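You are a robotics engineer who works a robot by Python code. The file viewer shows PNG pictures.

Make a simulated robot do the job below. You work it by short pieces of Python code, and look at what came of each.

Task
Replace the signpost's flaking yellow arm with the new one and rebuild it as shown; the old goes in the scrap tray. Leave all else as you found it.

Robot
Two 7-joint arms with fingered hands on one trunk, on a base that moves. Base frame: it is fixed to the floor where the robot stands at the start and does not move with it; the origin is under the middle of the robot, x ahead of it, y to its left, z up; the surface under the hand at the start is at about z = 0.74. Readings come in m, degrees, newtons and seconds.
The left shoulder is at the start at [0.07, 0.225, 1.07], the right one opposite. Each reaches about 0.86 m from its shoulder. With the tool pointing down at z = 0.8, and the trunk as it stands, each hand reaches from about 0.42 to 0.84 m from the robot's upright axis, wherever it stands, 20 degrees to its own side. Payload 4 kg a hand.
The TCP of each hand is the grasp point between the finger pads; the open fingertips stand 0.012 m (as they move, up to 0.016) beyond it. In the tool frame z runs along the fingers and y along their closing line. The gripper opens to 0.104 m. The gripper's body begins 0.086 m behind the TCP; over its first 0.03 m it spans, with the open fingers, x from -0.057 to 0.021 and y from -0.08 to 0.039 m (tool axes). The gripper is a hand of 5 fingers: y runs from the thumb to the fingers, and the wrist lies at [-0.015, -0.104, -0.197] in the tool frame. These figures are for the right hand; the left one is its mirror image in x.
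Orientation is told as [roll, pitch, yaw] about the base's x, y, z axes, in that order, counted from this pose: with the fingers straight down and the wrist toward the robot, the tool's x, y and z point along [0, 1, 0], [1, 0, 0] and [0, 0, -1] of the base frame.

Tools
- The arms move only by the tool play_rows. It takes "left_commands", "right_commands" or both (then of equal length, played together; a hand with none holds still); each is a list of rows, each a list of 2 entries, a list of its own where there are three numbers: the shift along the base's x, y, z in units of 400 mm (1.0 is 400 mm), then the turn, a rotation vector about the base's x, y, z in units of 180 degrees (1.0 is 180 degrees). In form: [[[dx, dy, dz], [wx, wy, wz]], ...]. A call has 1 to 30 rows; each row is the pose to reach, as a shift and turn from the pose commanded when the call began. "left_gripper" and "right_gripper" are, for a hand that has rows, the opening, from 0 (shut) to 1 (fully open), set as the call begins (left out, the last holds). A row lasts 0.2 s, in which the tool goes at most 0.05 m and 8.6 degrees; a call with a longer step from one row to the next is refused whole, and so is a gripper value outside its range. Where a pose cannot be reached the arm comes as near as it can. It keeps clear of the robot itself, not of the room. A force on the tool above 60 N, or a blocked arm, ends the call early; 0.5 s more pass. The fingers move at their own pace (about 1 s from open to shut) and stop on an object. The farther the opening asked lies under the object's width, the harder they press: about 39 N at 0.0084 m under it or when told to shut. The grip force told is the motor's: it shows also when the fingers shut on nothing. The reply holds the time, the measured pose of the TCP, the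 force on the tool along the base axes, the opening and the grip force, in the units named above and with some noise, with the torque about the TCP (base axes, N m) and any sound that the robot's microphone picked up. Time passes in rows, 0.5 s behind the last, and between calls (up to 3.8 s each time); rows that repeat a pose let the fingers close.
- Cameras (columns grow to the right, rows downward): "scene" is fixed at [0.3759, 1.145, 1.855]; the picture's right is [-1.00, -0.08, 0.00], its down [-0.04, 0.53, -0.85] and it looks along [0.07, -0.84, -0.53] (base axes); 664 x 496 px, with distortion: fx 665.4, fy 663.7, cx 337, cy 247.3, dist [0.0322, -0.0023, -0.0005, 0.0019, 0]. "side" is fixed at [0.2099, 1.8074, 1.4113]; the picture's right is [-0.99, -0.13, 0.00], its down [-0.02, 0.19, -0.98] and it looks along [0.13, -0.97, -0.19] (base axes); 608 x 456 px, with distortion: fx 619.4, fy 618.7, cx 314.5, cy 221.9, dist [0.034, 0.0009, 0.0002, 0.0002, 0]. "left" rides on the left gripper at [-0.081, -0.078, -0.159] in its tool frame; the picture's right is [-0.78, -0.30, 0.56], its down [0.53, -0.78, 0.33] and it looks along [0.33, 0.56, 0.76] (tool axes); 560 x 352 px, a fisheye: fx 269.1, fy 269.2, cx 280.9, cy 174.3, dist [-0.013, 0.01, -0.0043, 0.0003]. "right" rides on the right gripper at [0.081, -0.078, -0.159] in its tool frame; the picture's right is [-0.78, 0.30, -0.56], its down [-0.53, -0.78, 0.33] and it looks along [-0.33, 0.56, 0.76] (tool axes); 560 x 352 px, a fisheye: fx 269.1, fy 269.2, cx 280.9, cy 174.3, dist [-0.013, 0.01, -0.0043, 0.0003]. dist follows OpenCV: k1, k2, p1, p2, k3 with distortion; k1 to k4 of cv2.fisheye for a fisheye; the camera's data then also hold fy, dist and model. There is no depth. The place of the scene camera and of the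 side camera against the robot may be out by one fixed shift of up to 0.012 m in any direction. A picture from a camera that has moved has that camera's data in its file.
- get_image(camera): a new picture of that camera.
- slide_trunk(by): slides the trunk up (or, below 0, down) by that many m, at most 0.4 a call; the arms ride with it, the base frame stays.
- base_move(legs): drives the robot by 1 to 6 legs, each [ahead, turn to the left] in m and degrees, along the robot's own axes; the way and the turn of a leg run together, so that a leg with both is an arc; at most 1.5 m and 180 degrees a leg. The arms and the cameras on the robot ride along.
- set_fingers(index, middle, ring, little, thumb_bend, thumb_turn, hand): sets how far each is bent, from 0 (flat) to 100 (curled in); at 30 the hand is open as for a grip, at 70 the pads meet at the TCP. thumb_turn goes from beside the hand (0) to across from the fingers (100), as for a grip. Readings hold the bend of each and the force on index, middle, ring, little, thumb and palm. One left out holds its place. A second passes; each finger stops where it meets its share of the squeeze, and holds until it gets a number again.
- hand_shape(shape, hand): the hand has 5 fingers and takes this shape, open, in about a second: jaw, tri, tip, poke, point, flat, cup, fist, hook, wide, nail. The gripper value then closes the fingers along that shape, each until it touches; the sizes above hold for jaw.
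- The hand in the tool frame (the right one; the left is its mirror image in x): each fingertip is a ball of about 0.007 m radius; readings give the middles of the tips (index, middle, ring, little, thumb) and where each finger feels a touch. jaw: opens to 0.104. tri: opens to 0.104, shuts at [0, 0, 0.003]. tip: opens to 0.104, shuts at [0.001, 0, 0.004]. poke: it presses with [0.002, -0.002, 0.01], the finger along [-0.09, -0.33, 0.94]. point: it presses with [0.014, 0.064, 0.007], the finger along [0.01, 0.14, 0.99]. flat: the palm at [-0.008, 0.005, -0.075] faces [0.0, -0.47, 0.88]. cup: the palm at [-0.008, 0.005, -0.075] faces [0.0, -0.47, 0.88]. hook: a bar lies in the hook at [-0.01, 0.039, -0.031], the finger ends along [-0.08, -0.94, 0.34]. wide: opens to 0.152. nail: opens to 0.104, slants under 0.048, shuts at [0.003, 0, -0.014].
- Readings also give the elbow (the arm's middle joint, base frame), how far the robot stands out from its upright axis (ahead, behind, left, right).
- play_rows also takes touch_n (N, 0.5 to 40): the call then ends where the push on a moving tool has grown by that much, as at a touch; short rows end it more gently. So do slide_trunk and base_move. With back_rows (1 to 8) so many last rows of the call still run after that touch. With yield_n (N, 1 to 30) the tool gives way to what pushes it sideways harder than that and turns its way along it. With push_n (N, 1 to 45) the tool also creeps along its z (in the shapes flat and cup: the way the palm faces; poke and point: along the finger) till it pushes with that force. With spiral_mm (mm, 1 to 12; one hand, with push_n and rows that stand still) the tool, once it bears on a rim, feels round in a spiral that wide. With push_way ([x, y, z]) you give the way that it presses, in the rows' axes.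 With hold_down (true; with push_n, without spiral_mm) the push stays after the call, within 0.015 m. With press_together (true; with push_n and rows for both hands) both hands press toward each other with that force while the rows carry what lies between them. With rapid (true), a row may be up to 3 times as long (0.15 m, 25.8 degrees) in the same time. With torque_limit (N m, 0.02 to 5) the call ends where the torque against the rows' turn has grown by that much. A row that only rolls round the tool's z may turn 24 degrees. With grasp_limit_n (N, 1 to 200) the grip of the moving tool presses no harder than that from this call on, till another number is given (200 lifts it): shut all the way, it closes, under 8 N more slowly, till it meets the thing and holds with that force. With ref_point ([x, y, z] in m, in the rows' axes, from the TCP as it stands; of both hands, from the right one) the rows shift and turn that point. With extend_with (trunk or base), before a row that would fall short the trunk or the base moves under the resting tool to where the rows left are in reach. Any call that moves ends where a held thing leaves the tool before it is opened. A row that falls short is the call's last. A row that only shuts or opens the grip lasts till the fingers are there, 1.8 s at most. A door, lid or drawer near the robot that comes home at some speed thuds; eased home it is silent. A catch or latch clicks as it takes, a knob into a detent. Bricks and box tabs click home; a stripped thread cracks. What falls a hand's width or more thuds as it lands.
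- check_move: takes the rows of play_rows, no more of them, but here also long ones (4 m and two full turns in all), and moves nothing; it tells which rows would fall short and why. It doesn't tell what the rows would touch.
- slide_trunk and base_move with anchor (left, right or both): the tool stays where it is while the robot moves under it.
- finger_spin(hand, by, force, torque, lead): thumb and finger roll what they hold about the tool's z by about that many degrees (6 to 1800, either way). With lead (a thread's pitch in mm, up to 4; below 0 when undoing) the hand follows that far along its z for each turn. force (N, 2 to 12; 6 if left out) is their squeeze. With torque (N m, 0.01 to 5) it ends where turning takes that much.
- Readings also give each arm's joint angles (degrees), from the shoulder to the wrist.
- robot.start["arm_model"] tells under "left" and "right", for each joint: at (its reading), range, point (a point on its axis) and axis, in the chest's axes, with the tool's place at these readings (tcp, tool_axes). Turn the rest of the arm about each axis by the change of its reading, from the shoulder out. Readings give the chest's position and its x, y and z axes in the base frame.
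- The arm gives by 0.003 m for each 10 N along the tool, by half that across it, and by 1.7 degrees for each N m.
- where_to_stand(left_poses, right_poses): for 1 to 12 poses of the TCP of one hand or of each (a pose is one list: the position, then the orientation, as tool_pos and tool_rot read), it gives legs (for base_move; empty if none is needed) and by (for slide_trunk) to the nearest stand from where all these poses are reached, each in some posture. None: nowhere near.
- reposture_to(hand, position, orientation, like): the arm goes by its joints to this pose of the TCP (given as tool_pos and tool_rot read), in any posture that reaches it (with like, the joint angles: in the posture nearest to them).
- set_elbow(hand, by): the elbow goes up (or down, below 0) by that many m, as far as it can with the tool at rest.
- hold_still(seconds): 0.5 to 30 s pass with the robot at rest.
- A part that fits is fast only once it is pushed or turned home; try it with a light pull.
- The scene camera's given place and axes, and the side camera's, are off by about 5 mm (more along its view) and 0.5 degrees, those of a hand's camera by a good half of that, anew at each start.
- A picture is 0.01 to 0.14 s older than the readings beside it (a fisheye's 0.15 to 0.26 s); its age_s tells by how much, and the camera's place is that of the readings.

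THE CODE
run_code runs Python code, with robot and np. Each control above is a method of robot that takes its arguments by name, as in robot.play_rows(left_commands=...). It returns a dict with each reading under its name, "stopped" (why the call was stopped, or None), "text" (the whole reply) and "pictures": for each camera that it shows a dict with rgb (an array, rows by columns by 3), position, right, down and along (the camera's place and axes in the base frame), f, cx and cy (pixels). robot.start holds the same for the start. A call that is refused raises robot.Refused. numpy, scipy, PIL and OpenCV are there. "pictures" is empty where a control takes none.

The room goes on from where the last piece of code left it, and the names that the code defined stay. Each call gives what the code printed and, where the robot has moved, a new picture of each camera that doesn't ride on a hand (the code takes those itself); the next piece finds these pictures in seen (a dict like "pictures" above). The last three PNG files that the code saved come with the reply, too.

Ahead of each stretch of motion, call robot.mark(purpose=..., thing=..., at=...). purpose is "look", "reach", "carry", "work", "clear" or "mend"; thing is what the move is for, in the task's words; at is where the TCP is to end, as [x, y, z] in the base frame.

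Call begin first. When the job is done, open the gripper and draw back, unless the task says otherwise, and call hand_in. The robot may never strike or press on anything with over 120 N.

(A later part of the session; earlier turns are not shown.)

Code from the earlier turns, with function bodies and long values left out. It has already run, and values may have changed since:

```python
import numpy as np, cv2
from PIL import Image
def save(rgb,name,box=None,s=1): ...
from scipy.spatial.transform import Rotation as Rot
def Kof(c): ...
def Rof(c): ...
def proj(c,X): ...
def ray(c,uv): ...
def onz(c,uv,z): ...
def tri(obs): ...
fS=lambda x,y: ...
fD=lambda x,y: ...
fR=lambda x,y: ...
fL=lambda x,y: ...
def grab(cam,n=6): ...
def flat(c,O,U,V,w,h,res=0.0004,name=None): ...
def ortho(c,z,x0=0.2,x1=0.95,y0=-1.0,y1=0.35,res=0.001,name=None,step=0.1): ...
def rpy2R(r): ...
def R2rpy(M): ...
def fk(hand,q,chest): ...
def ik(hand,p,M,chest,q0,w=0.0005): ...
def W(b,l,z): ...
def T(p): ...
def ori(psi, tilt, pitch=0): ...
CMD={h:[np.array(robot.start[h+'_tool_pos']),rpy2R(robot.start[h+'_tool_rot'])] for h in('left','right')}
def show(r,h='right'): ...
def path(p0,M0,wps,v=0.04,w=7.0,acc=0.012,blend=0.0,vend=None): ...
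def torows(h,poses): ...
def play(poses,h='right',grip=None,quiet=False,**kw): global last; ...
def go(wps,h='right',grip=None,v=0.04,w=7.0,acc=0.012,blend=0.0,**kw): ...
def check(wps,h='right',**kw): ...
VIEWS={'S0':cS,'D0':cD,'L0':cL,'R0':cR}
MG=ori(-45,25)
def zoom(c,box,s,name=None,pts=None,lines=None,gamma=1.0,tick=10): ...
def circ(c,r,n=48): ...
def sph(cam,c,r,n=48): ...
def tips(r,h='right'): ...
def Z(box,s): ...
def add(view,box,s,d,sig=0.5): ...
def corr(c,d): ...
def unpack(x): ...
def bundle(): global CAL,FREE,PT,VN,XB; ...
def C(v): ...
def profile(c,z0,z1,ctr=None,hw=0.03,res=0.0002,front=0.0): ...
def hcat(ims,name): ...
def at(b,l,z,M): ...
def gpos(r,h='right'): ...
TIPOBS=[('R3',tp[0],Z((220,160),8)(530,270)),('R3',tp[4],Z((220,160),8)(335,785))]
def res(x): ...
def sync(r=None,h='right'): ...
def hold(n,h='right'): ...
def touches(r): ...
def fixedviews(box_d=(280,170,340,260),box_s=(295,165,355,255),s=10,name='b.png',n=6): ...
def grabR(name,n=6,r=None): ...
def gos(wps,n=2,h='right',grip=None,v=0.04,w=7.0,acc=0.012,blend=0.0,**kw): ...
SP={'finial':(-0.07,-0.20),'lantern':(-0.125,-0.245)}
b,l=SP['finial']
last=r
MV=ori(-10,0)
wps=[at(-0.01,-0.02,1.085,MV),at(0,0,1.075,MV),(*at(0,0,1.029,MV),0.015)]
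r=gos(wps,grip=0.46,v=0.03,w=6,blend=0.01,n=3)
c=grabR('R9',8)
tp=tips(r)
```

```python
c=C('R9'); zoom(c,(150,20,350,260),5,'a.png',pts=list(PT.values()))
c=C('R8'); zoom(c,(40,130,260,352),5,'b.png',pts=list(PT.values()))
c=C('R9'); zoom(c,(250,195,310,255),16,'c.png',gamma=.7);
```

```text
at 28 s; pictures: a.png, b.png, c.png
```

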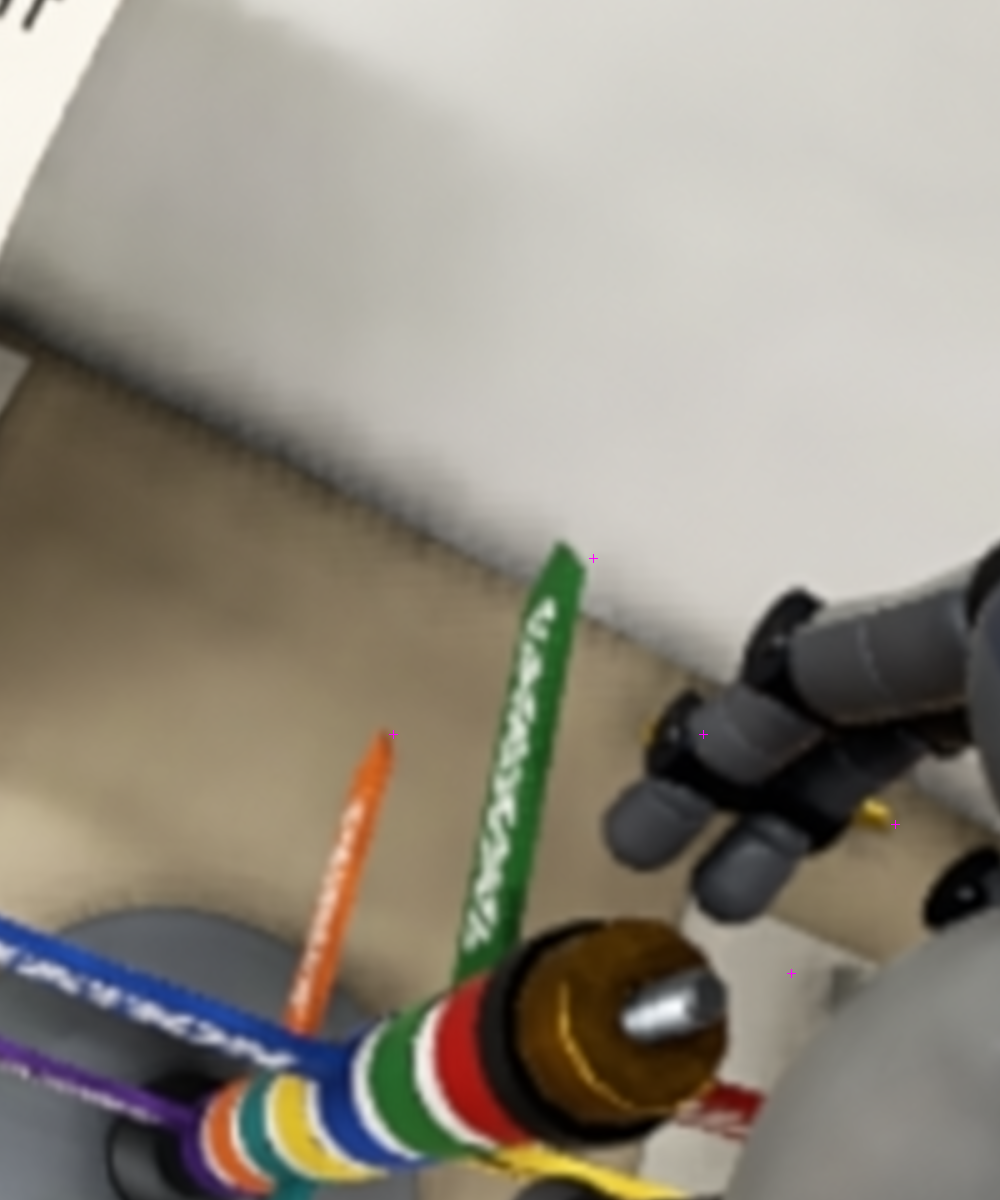

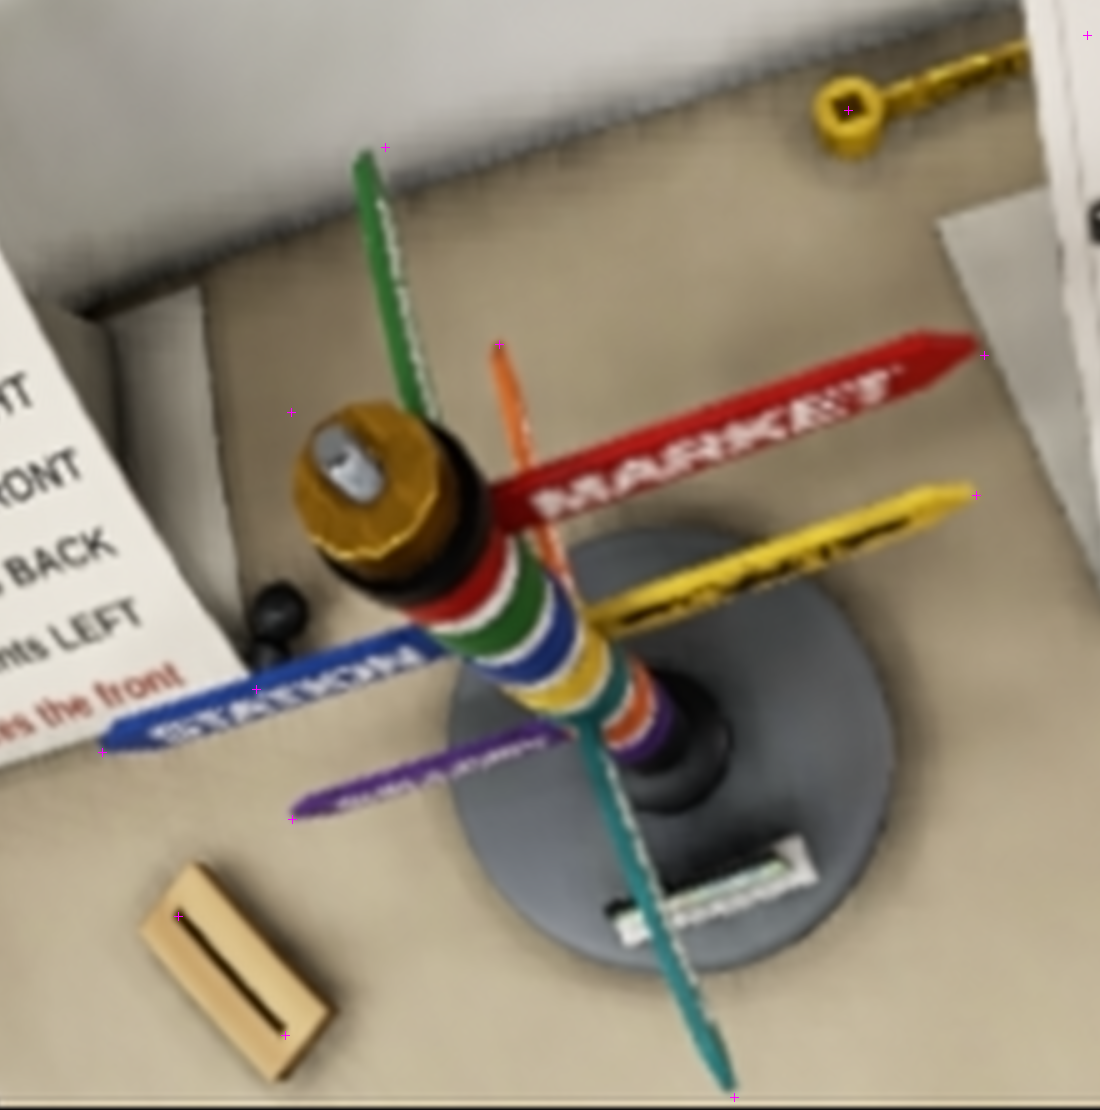

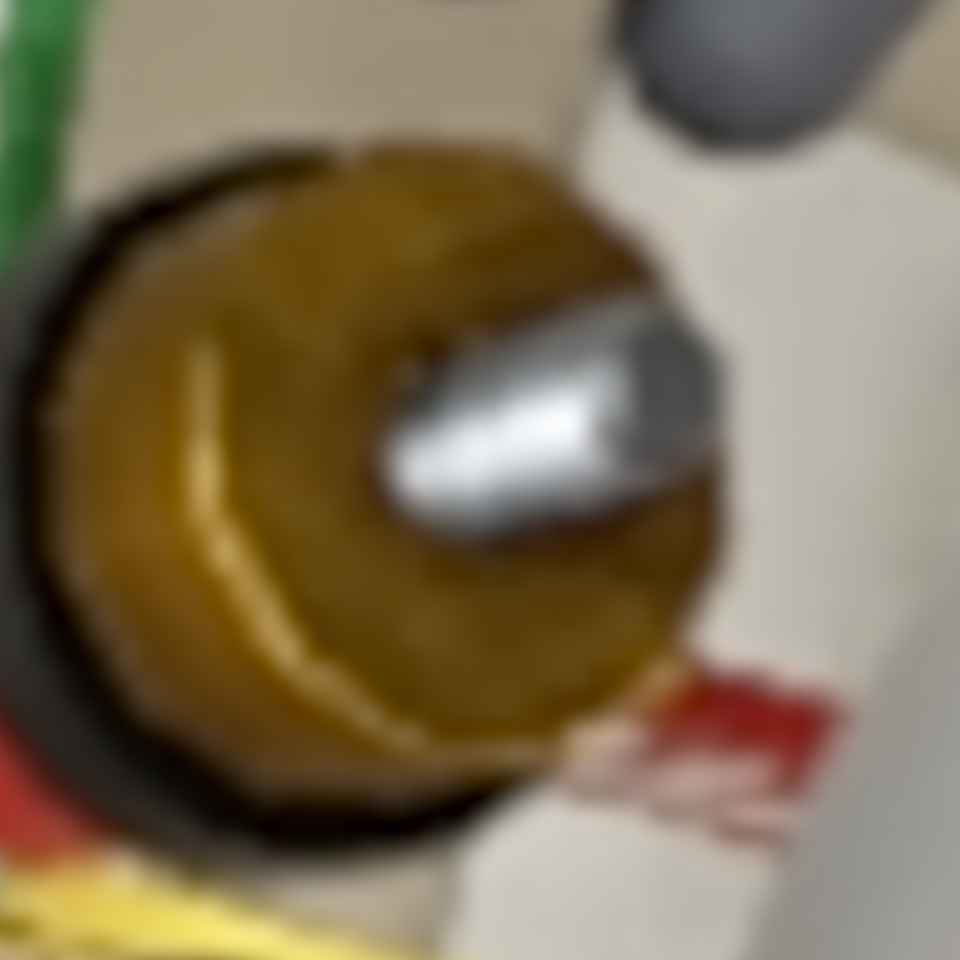

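```python
add('R8',(40,130),5,dict(orange=(498,341),teal=(732,1093),purple=(288,816),blue=(98,747),yellow=(976,491),nhub=(848,106),slot1=(178,912),slot2=(284,1032)))
add('R8',(80,190),12,dict(pin=(320,345,.3),lant=(398,428,.3)))
add('R9',(250,195),16,dict(pin=(657,385,.3),lant=(460,450,.3)))
add('R9',(150,20),5,dict(orange=(387,728),ntip=(893,818)))
TIPOBS+=[('R9',VIEWS['R9']['tips'][i],Z((220,150),8)(*p)) for i,p in((0,(473,283)),(1,(614,373)))]
_res=res
def res(x):
    cal,pt,vv=unpack(x); out=list(_res(x))
    for k in('pin','lant'): out+=list((pt[k][:2]-pt['ball'][:2])/0.0003)
    return np.array(out)
bundle()
```

```text
rms 0.47120653202300994
R [ 0.1396 -1.153  -1.4013] [0.1805 0.204  0.1082]
L [0.9523 0.8559 4.3892] [-0.055  -0.082   0.0037]
S [ 8.8677  5.1125 -4.6059] [-0.0188 -0.3783 -0.3235]
D [2.3294 1.9156 2.575 ] [-0.1538 -0.0284 -0.1029]
[  0.5104  -0.3126 -21.015    0.8266   0.0285   0.1221   1.0625   0.2209
   0.088   -0.0643  -0.1399   0.1051  -0.0302  -0.1763] 
 [0.0006 0.0008 0.2373 0.0019 0.0002 0.0003 0.0015]
ball [ 0.5104 -0.3126  1.0625] [ 0.0008 -0.0003  1.0625]
purple [ 0.5538 -0.1985  0.8266] [0.     0.1218 0.8266]
orange [ 0.6245 -0.3562  0.8551] [0.1229 0.0002 0.8551]
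teal [ 0.3965 -0.2687  0.8836] [-0.1213 -0.0004  0.8836]
yellow [ 0.4663 -0.4265  0.9121] [ 0.0008 -0.1224  0.9121]
blue [ 0.554  -0.1986  0.9405] [0.0003 0.1218 0.9405]
green [ 0.6244 -0.3565  0.969 ] [ 0.1229 -0.0001  0.969 ]
red [ 0.4663 -0.4265  0.9975] [ 0.0007 -0.1224  0.9975]
cBR [ 0.6378 -0.1893  0.7469] [0.0751 0.1607 0.7469]
cTR [ 0.7802 -0.2433  1.0034] [0.2274 0.1617 1.0034]
lant [ 0.5104 -0.3127  1.0298] [ 0.0009 -0.0004  1.0298]
nhub [ 0.6725 -0.544   0.7639] [ 0.2355 -0.1576  0.7639]
ntip [ 0.6402 -0.6628  0.7522] [ 0.2482 -0.2801  0.7522]
pin [ 0.5104 -0.3128  1.0454] [ 0.0009 -0.0005  1.0454]
shBL [ 0.43   -0.4737  0.7466] [-0.0161 -0.1796  0.7466]
shTL [ 0.5727 -0.5289  1.0068] [ 0.137  -0.1795  1.0068]
slot1 [ 0.5832 -0.1069  0.7549] [-0.0055  0.2179  0.7549]
slot2 [ 0.5205 -0.1192  0.757 ] [-0.0596  0.1838  0.757 ]
at 28 s; pictures: none, as the robot has not moved
```

```python
O=np.array([0.5104,-0.3127,0]); TA=-21.0; RT=Rot.from_euler('z',TA,degrees=True).as_matrix(); MV=ori(-10,0)
sync()
r=play([at(0,0,1.0255,MV)]*8,grip=0.0,grasp_limit_n=8); touches(r); print(r['right_fingertips'],gpos(r),r.get('right_mean force'))
c=grabR('R10',8); tp=tips(r)
def handview(c,name='a.png',box=(220,150,350,290),s=8,extra=[],**kw):
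    return zoom(c,box,s,name,lines=[sph(c,t,0.007) for t in c['tips'][[0,1,4]]]+extra,gamma=0.7,**kw)
handview(c,extra=[circ(W(0,0,1.030),.014),circ(W(0,0,1.0455),.0035)]);
```

```text
t 30.5 stop None | T [ 0.0009 -0.0008  1.029 ] rot [-0.4, 0.0, -30.9] F [1.7, -1.3, 0.3] tq [-0.06, -0.02, -0.03] open 0.0238 grip 7.7 ff [4.4, 4.8, 0.0, 0.1, 7.0, 0.0] q [-40.3, 130.4, 29.3, 121.7, 65.8, -61.9, 102.8] elbow [-0.21  -0.25   1.376]
right_touch [[0.0067, 0.0134, 0.0042], [-0.0061, 0.0144, 0.0043], None, None, [-0.0001, -0.0146, 0.0036]]
[[0.0091, 0.0182, 0.0037], [-0.0095, 0.0174, 0.0033], [-0.0251, -0.0074, -0.061], [-0.0367, -0.0068, -0.0674], [0.0, -0.0199, 0.0032]] [ 0.0009 -0.0009  1.026 ] [0.83, -0.85, 0.08]
at 30 s; pictures: scene, side, a.png
```

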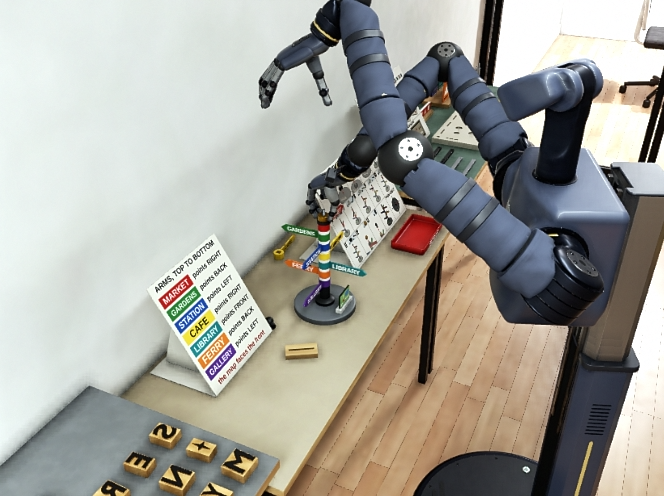

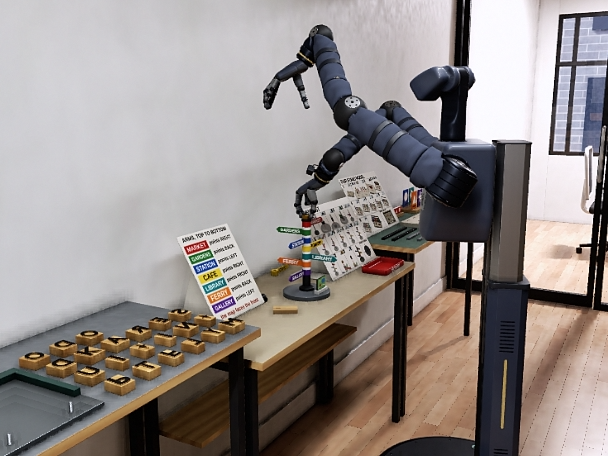

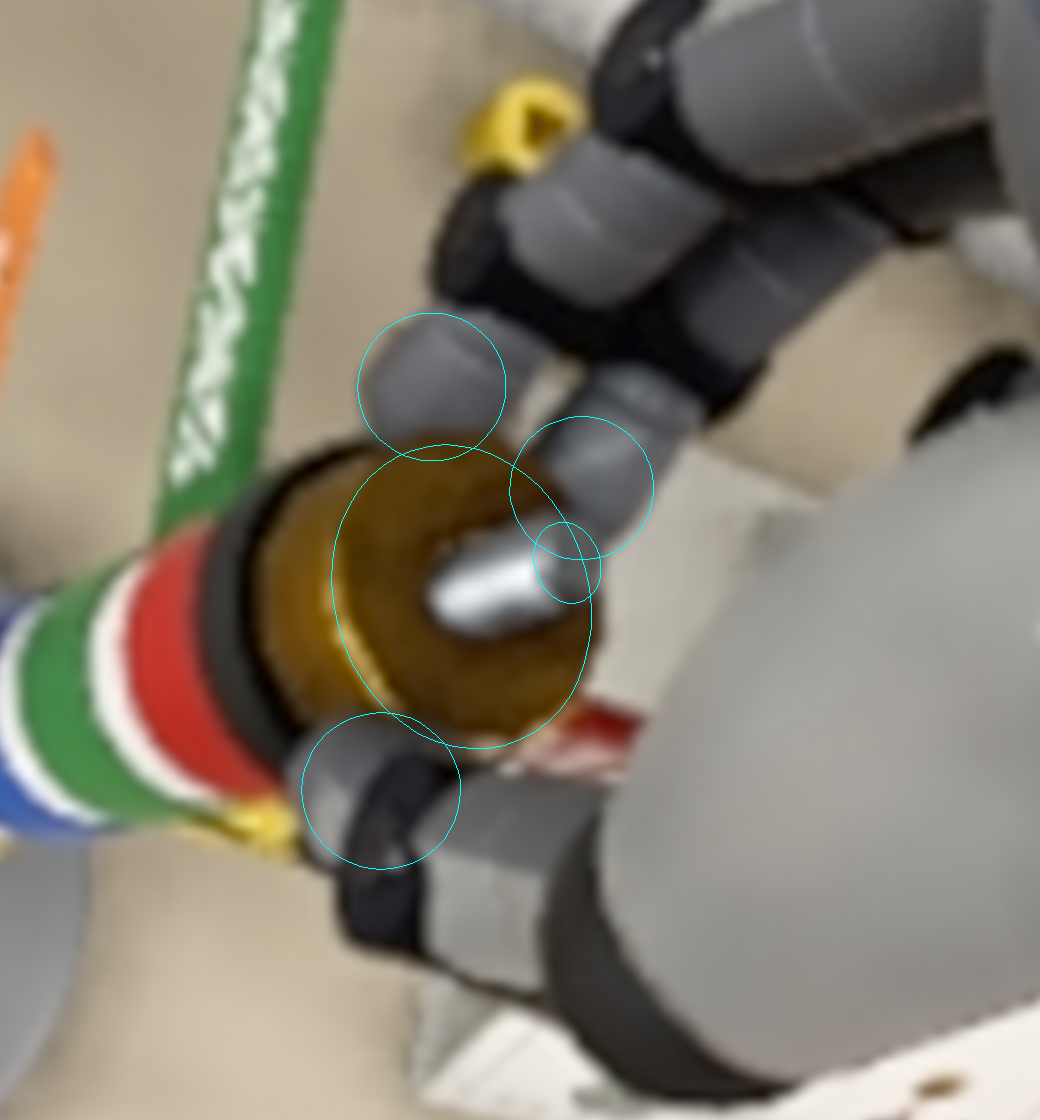

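```python
ZT=0.7435
SP={'lantern':(-0.14,0.15),'collar':(-0.14,0.215)}
REC={}
def state(r=None):
    r=r or last
    return dict(p=np.array(r['right_tool_pos']),M=rpy2R(r['right_tool_rot']),tips=np.array(r['right_fingertips']),open=r['right_opening'])
REC['lantern_post']=state()
b,l=SP['lantern']; ML=ori(5,0)
robot.mark(purpose='carry',thing='lantern',at=at(b,l,ZT+0.010,ML)[0].tolist())
r=gos([(*at(0,0,1.045,MV),0.005),(*at(0,0,1.066,MV),0.012)],acc=0.005,n=1); touches(r)
c=grabR('R11',6); handview(c)
```

```text
t 32.0 stop stopped in row 6 (right hand): the held thing left the tool; the commanded pose is now the measured one | T [ 0.0015 -0.0008  1.0456] rot [-0.3, -0.2, -30.8] F [-0.3, 0.4, 1.1] tq [0.03, -0.02, 0.02] open 0.0141 grip 8.3 ff [0.5, 0.1, 0.0, 0.0, 1.7, 0.1] q [-37.6, 130.1, 29.7, 121.7, 68.8, -62.9, 100.3] elbow [-0.219 -0.254  1.381]
right_touch [[0.0027, 0.0056, 0.0017], None, None, None, [0.0006, -0.0018, 0.0024]]
at 32 s; pictures: scene, side, a.png
```

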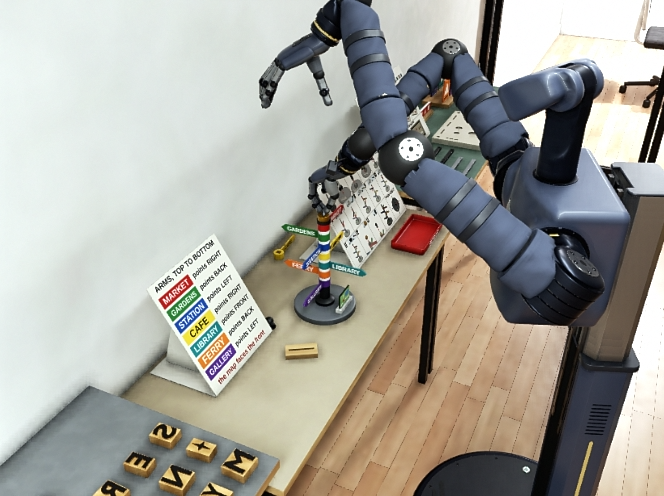

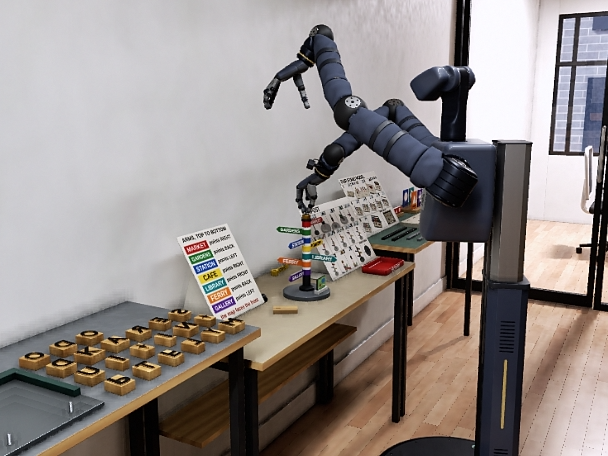

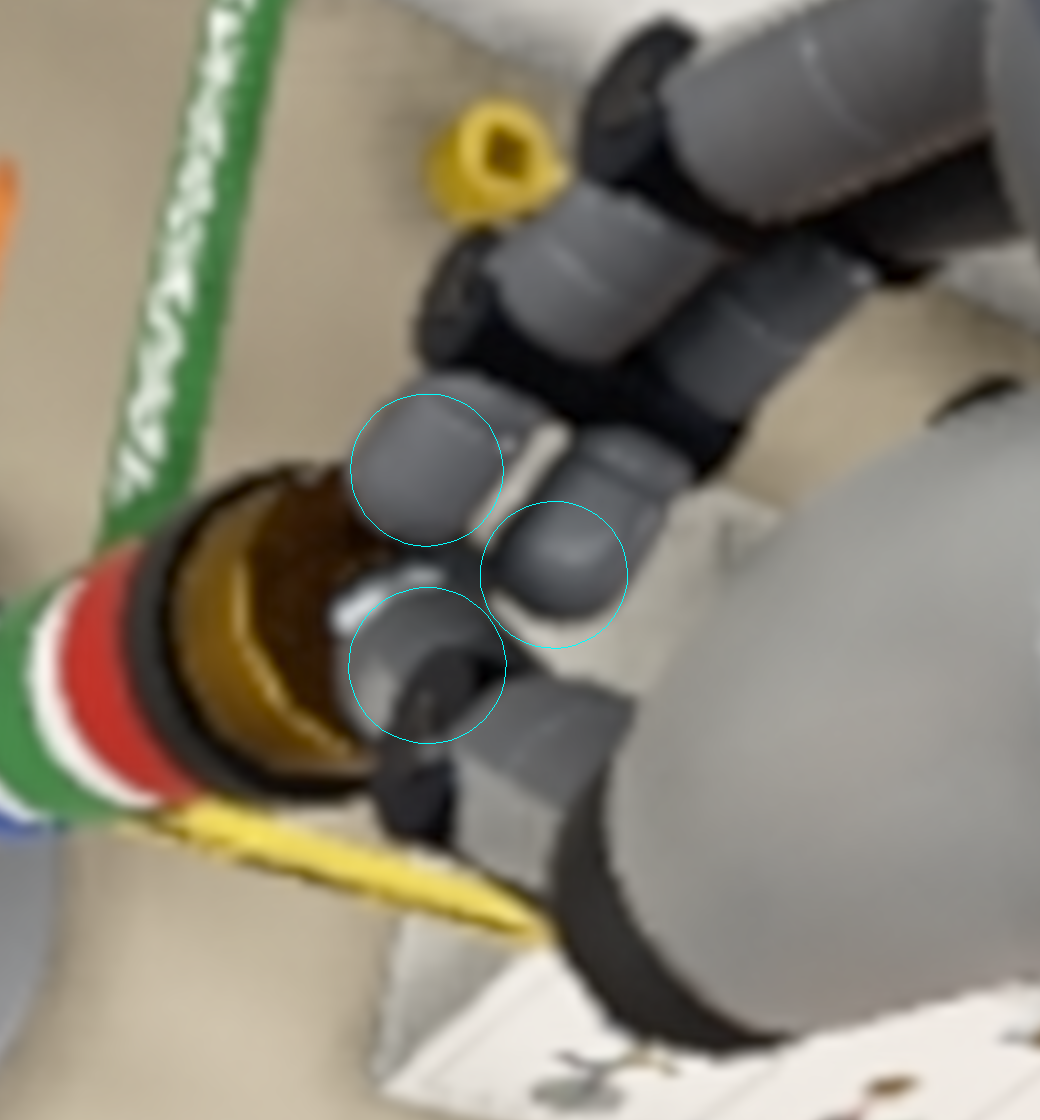

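```python
robot.mark(purpose='mend',thing='lantern: grip it again',at=at(0,0,1.024,MV)[0].tolist())
sync()
r=play(hold(2)+path(*CMD['right'],[at(0,0,1.024,MV)],v=0.012,acc=0.008),grip=0.42)
sync()
r=play([at(0,0,1.024,MV)]*8,grip=0.0,grasp_limit_n=18); touches(r); print(r['right_fingertips'],gpos(r),r.get('right_mean force'))
c=grabR('R12',6); handview(c,'a.png')
robot.mark(purpose='work',thing='lantern: pull it off the post',at=at(0,0,1.03,MV)[0].tolist())
r=go([at(0,0,1.029,MV)],v=0.001,acc=0.002,touch_n=8); touches(r); print(r['right_fingertips'],gpos(r))
c=grabR('R13',6); handview(c,'c.png')
```

```text
t 34.3 stop None | T [-0.0002 -0.0007  1.0263] rot [-0.2, 0.0, -31.1] F [-0.9, -0.6, -0.9] tq [0.02, 0.01, 0.0] open 0.0428 grip 0.2 ff [0.0, 0.0, 0.0, 0.0, 0.0, 0.0] q [-40.5, 130.5, 29.2, 121.9, 65.4, -61.9, 103.4] elbow [-0.209 -0.249  1.372]
t 36.3 stop None | T [0.0002 0.0002 1.0264] rot [0.1, 0.2, -31.0] F [1.8, -1.8, 0.7] tq [-0.06, -0.08, -0.06] open 0.0216 grip 18.1 ff [8.2, 8.3, 0.0, 0.0, 13.7, 0.0] q [-40.5, 130.3, 29.3, 121.8, 65.6, -61.6, 103.3] elbow [-0.209 -0.249  1.372]
right_touch [[0.0067, 0.0145, 0.0042], [-0.0054, 0.0173, 0.0076], None, None, [0.0005, -0.0134, 0.0031]]
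[[0.009, 0.0179, 0.0041], [-0.009, 0.0199, 0.0035], [-0.0247, -0.0065, -0.0625], [-0.0366, -0.0075, -0.0686], [0.0001, -0.0178, 0.0039]] [0.0002 0.0002 1.0234] [1.21, -0.8, 0.51]
t 38.2 stop stopped in row 6 (right hand): the force on the tool changed by as much as was asked; the commanded pose now lies on the row's line, as far along as the tool got | T [ 0.     -0.0001  1.0269] rot [0.1, 0.3, -31.0] F [1.5, 1.2, -2.3] tq [-0.03, -0.01, -0.01] open 0.0217 grip 18.1 ff [9.2, 8.5, 0.1, 0.0, 15.1, 0.1] q [-40.2, 130.1, 29.2, 121.9, 65.9, -61.5, 102.9] elbow [-0.209 -0.249  1.375]
right_touch [[0.0064, 0.015, 0.0038], [-0.0068, 0.018, 0.0084], None, None, [-0.0003, -0.0129, 0.003]]
[[0.0081, 0.0179, 0.0038], [-0.009, 0.0199, 0.0035], [-0.0271, -0.005, -0.0658], [-0.0367, -0.005, -0.0706], [0.0001, -0.0178, 0.0039]] [ 0.     -0.0001  1.0239]
at 39 s; pictures: scene, side, a.png, c.png
```

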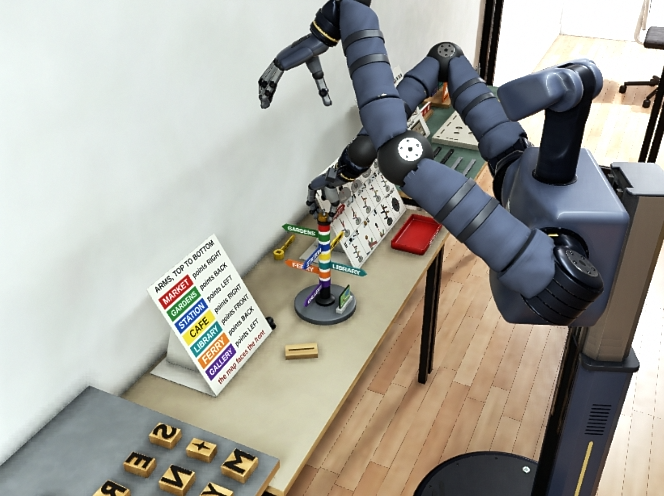

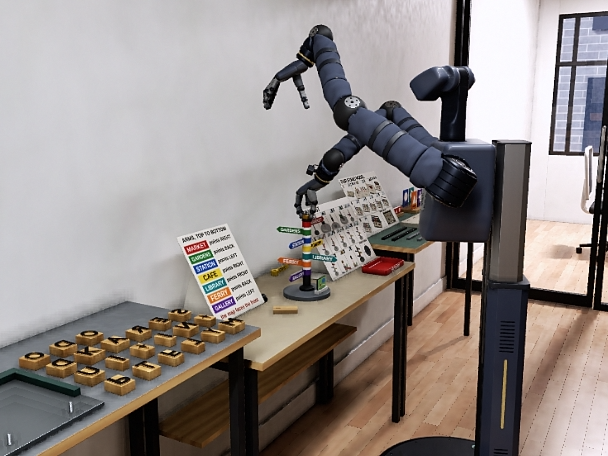

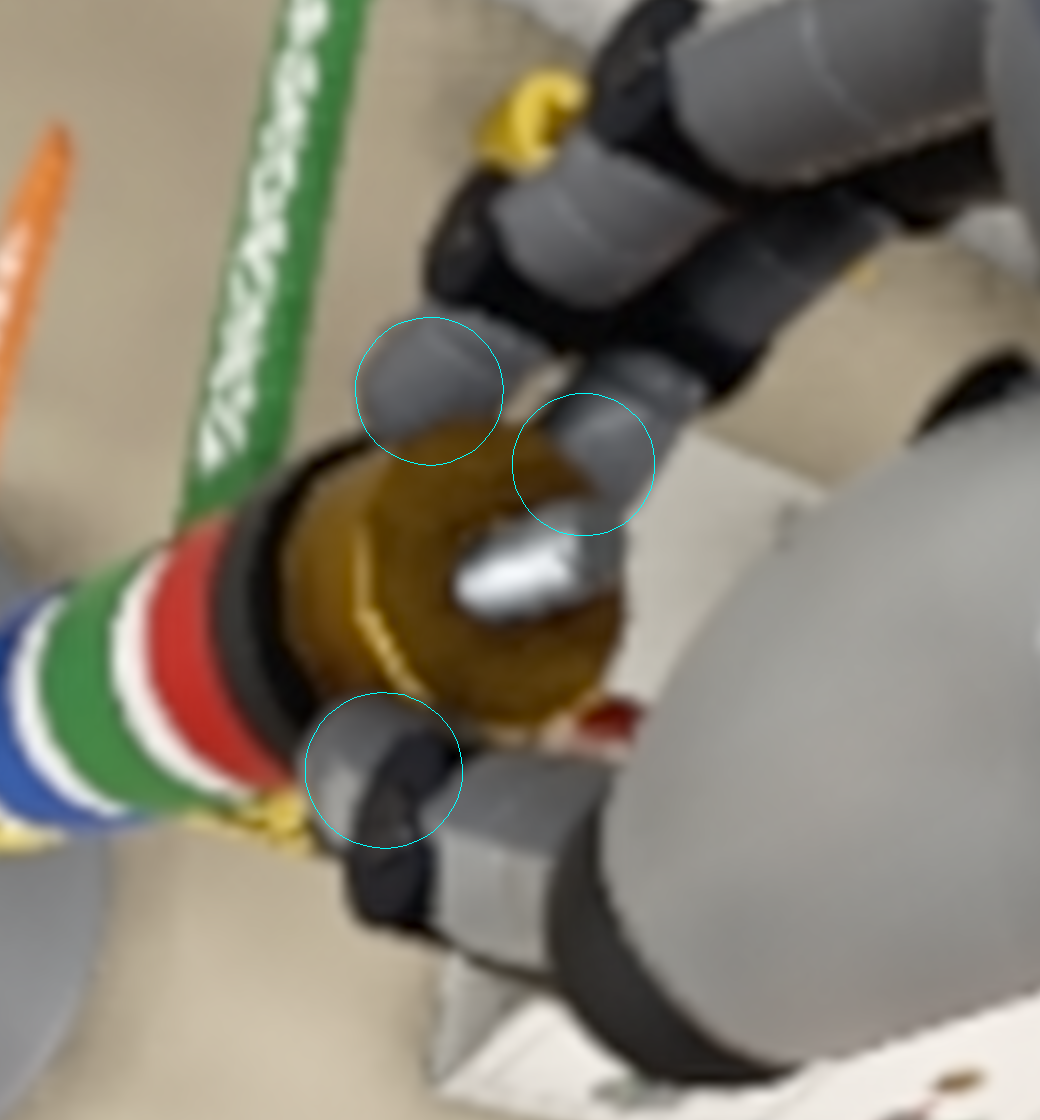

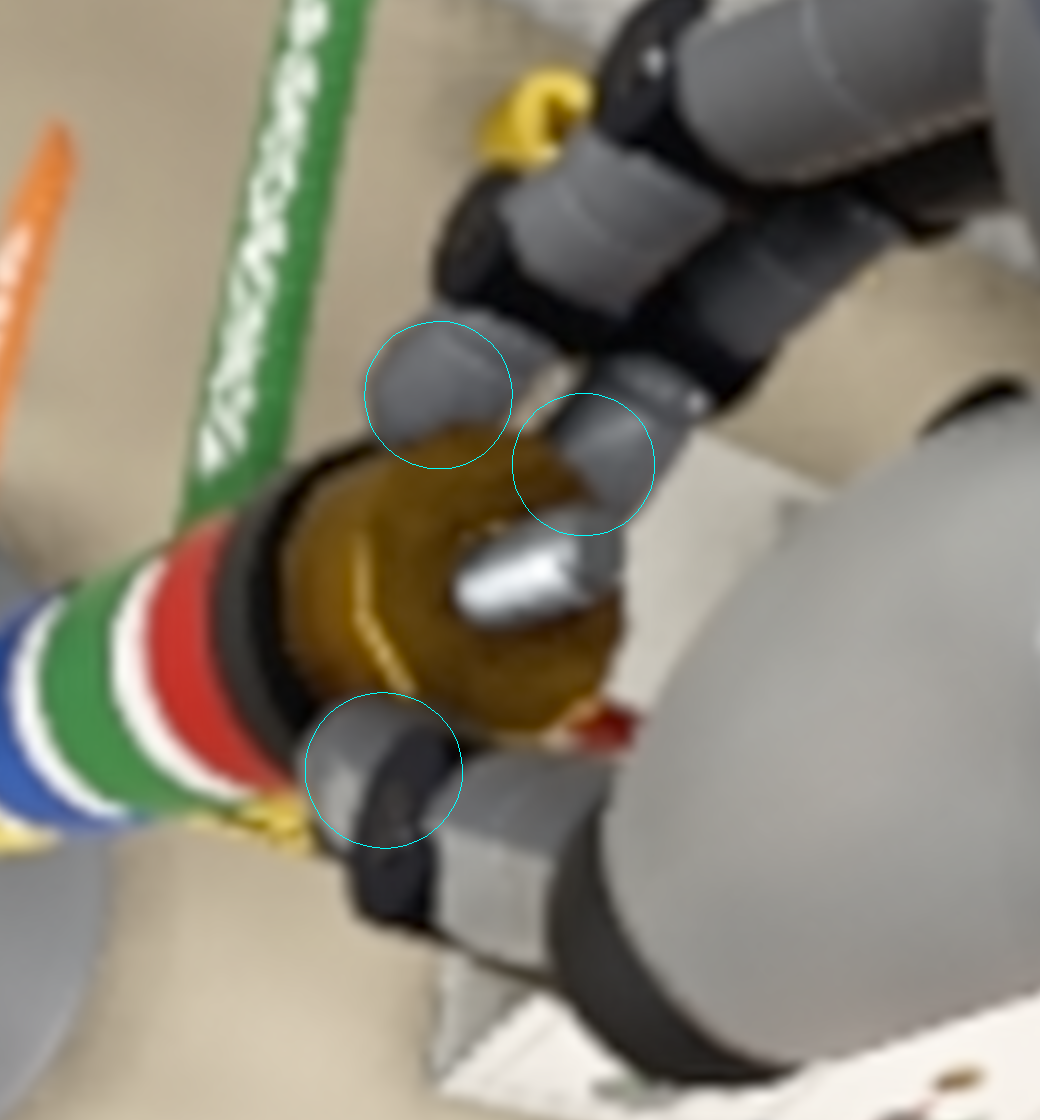

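```python
TLs=PT['shTL'];BLs=PT['shBL']; U=RT@np.array([0,-1.,0]); V=BLs-TLs; h=np.linalg.norm(V); V/=h
ims=[]
for v in ('R13','R0','R1','S1'):
    ims.append(Image.fromarray(flat(C(v),TLs+V*0.195,U,V,0.36,0.11,0.00035)))
I=Image.new('RGB',(ims[0].width,sum(i.height for i in ims))); y=0
for i in ims: I.paste(i,(0,y)); y+=i.height
I.save('a.png')
save(VIEWS['R13']['rgb'],'b.png',s=2)
```

```text
at 39 s; pictures: a.png, b.png
```

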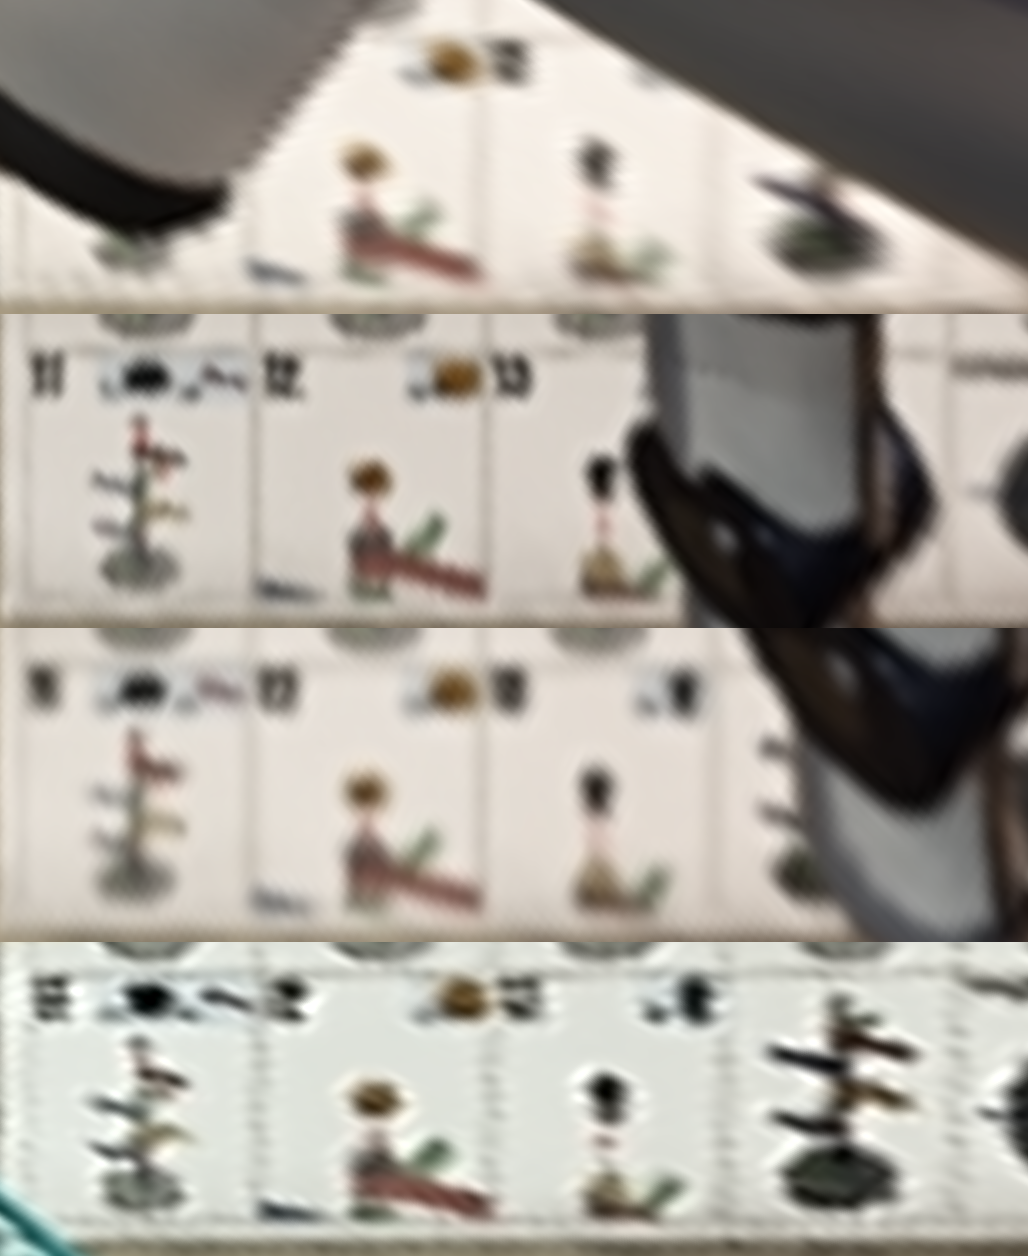

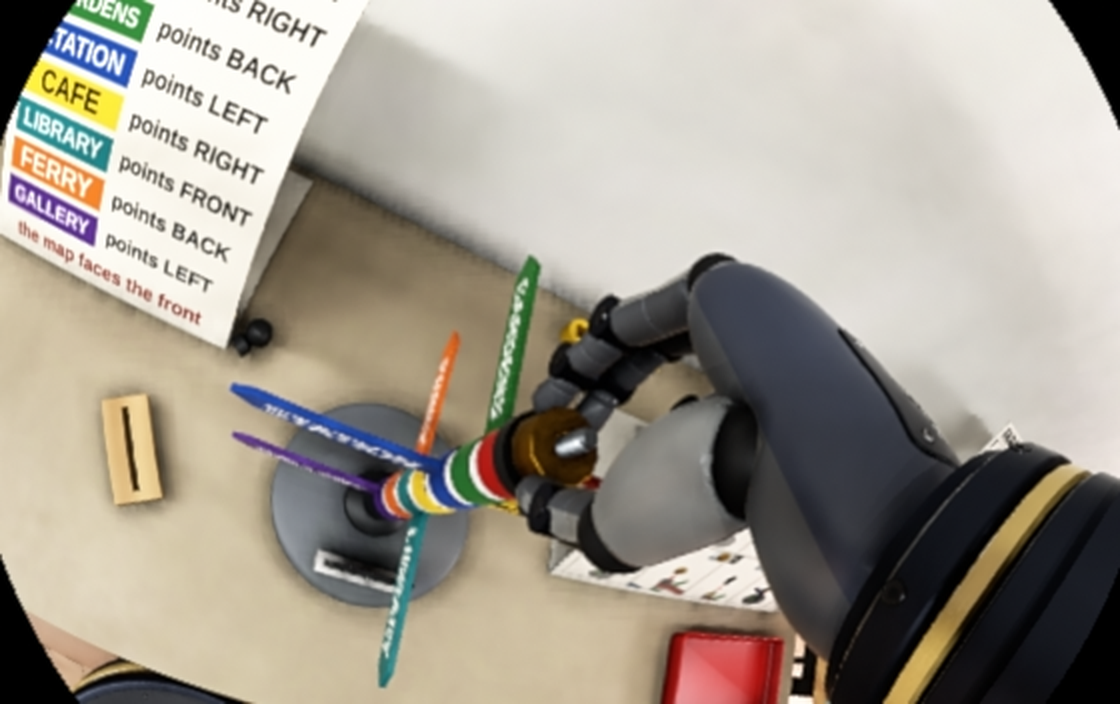

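```python
sync()
r=gos([at(0,0,1.032,MV)],v=0.0015,acc=0.002,touch_n=16,n=1); touches(r); print(r['right_fingertips'],gpos(r))
c=grabR('R14',6); handview(c,'a.png')
VIEWS['Dn']=grab('side');
hcat([zoom(C('D8'),(275,190,340,310),8,gamma=.7),zoom(C('Dn'),(275,190,340,310),8,gamma=.7)],'b.png')
```

```text
t 40.3 stop None | T [ 0.0003 -0.0007  1.0298] rot [0.2, 0.1, -31.2] F [-0.9, 0.0, -15.2] tq [0.0, 0.0, -0.06] open 0.021 grip 17.6 ff [7.3, 7.6, 0.0, 0.1, 14.7, 0.0] q [-39.5, 130.0, 29.2, 122.3, 66.1, -61.9, 103.0] elbow [-0.211 -0.254  1.373]
right_touch [[0.0085, 0.0136, 0.0037], [-0.0073, 0.0148, 0.0039], None, None, [-0.0008, -0.0132, 0.0028]]
[[0.0096, 0.0182, 0.0046], [-0.0105, 0.019, 0.0043], [-0.0254, -0.0044, -0.0655], [-0.0367, -0.005, -0.0706], [-0.0013, -0.0181, 0.0028]] [ 0.0003 -0.0007  1.0268]
at 40 s; pictures: scene, side, a.png, b.png
```

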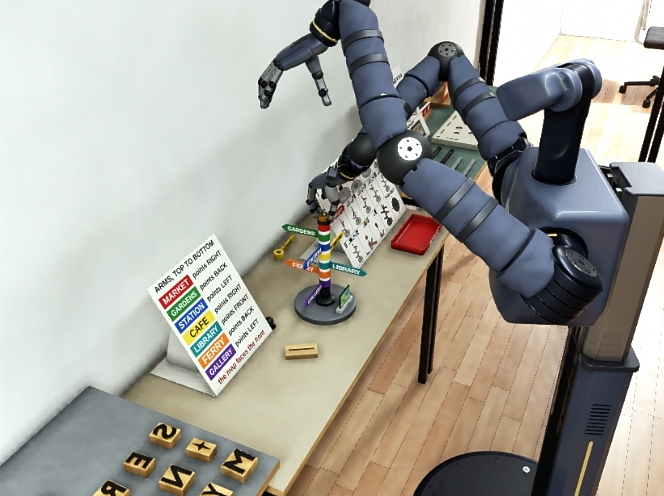

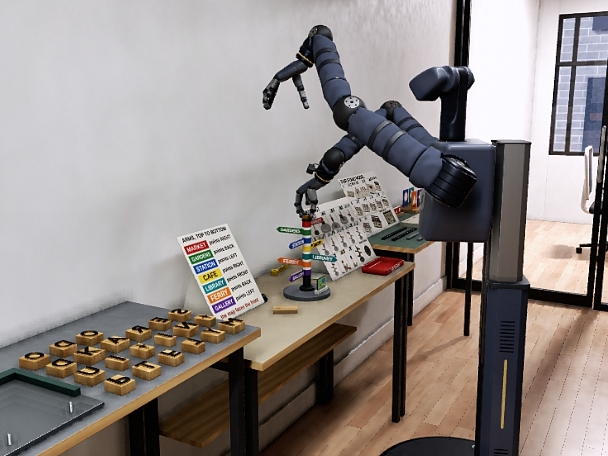

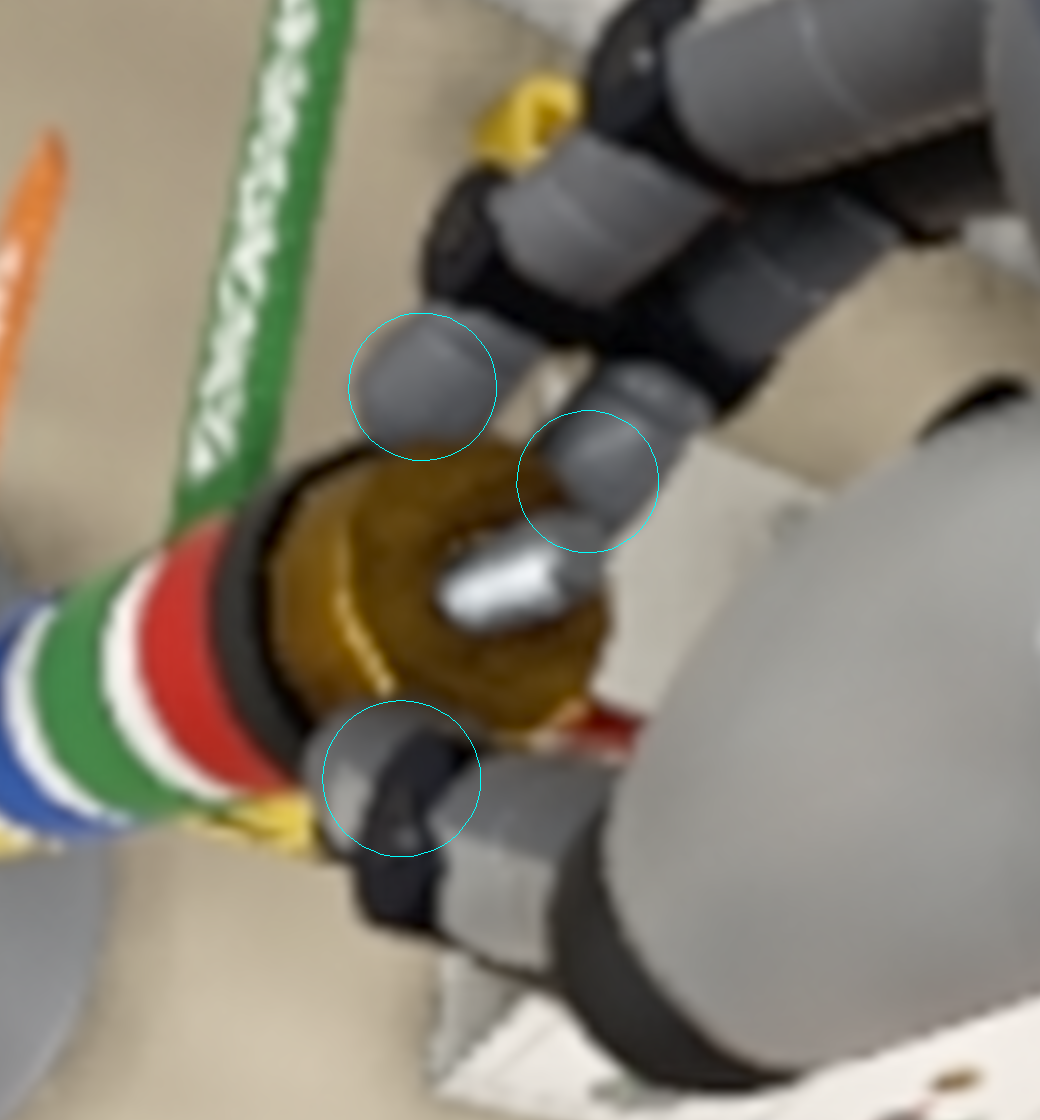

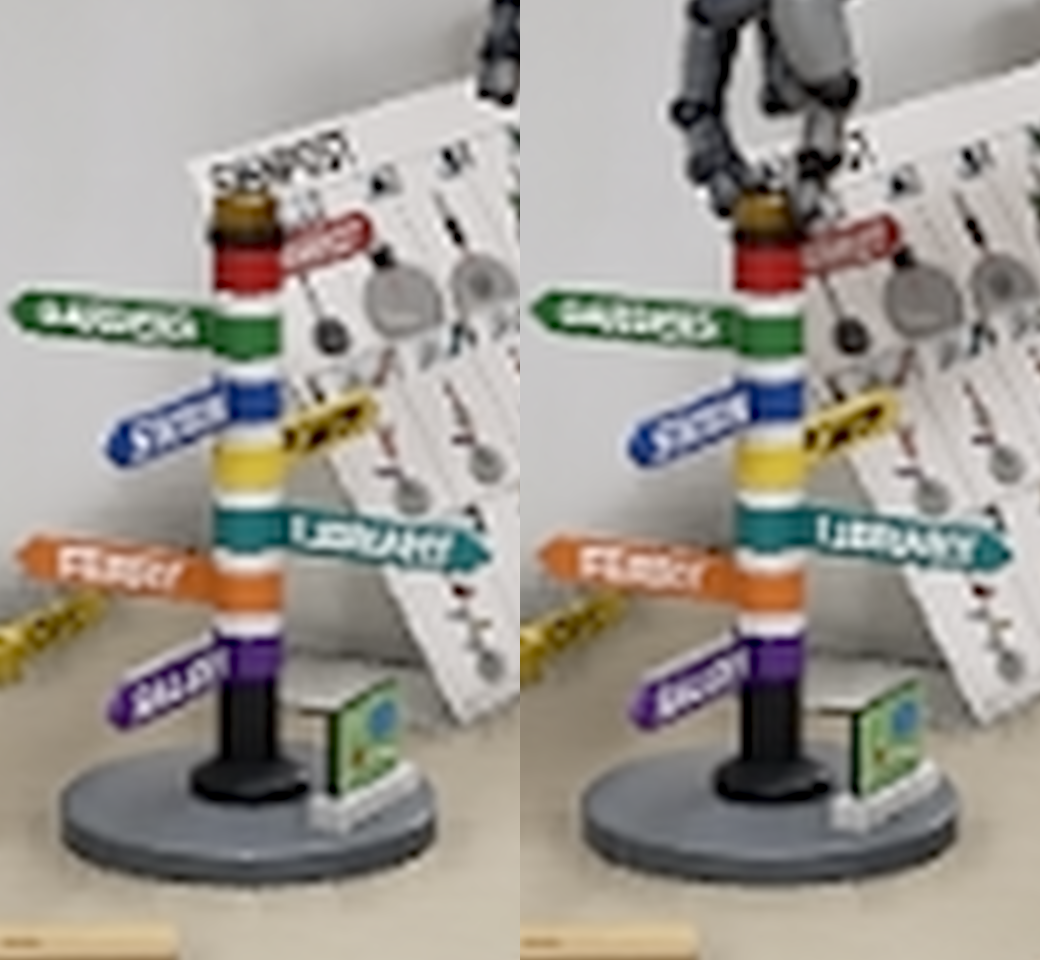

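```python
robot.mark(purpose='work',thing='brass nut on the signpost: undo',at=at(0,0,1.0265,MV)[0].tolist())
p0,M0=CMD['right']
r=gos([(p0-[0,0,0.0052],M0)],v=0.004,acc=0.004,n=1); print(gpos(r),r.get('right_mean force'))
p0,M0=CMD['right']; ctr=W(0,0,p0[2])
def turned(a,dz=0):
    Rz=Rot.from_euler('z',a,degrees=True).as_matrix(); return (ctr+Rz@(p0-ctr)+[0,0,dz],Rz@M0)
r=play([turned(a) for a in (1.5,4,8,12,16,20,24,27,29,30,30)],torque_limit=0.35); touches(r); print(r['right_fingertips'],gpos(r))
c=grabR('R15',6); handview(c,'a.png')
save(c['rgb'],'b.png',s=2)
```

```text
t 40.9 stop None | T [ 0.0008 -0.0008  1.0301] rot [0.0, -0.3, -31.2] F [-0.9, -0.5, -6.2] tq [0.03, 0.01, -0.13] open 0.021 grip 17.5 ff [7.6, 8.8, 0.0, 0.0, 15.7, 0.0] q [-40.1, 130.5, 29.3, 122.1, 65.5, -62.1, 103.7] elbow [-0.209 -0.249  1.374]
[ 0.0008 -0.0008  1.0271] None
t 44.0 stop None | T [-0.0013  0.0014  1.0307] rot [0.1, -0.1, -1.4] F [-1.4, 2.2, -5.7] tq [0.01, -0.03, -0.25] open 0.0206 grip 17.7 ff [5.6, 12.1, 0.0, 0.0, 19.4, 0.0] q [-34.2, 120.9, 23.5, 121.3, 67.6, -43.5, 67.7] elbow [-0.236 -0.293  1.353]
right_touch [[0.006, 0.0125, 0.0042], [-0.008, 0.0148, 0.0038], None, None, [-0.0023, -0.014, 0.0032]]
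[[0.0093, 0.0153, 0.0042], [-0.0093, 0.0198, 0.0032], [-0.0254, -0.0044, -0.0655], [-0.0367, -0.005, -0.0706], [0.0003, -0.0177, 0.0026]] [-0.0013  0.0014  1.0277]
at 44 s; pictures: scene, side, a.png, b.png
```

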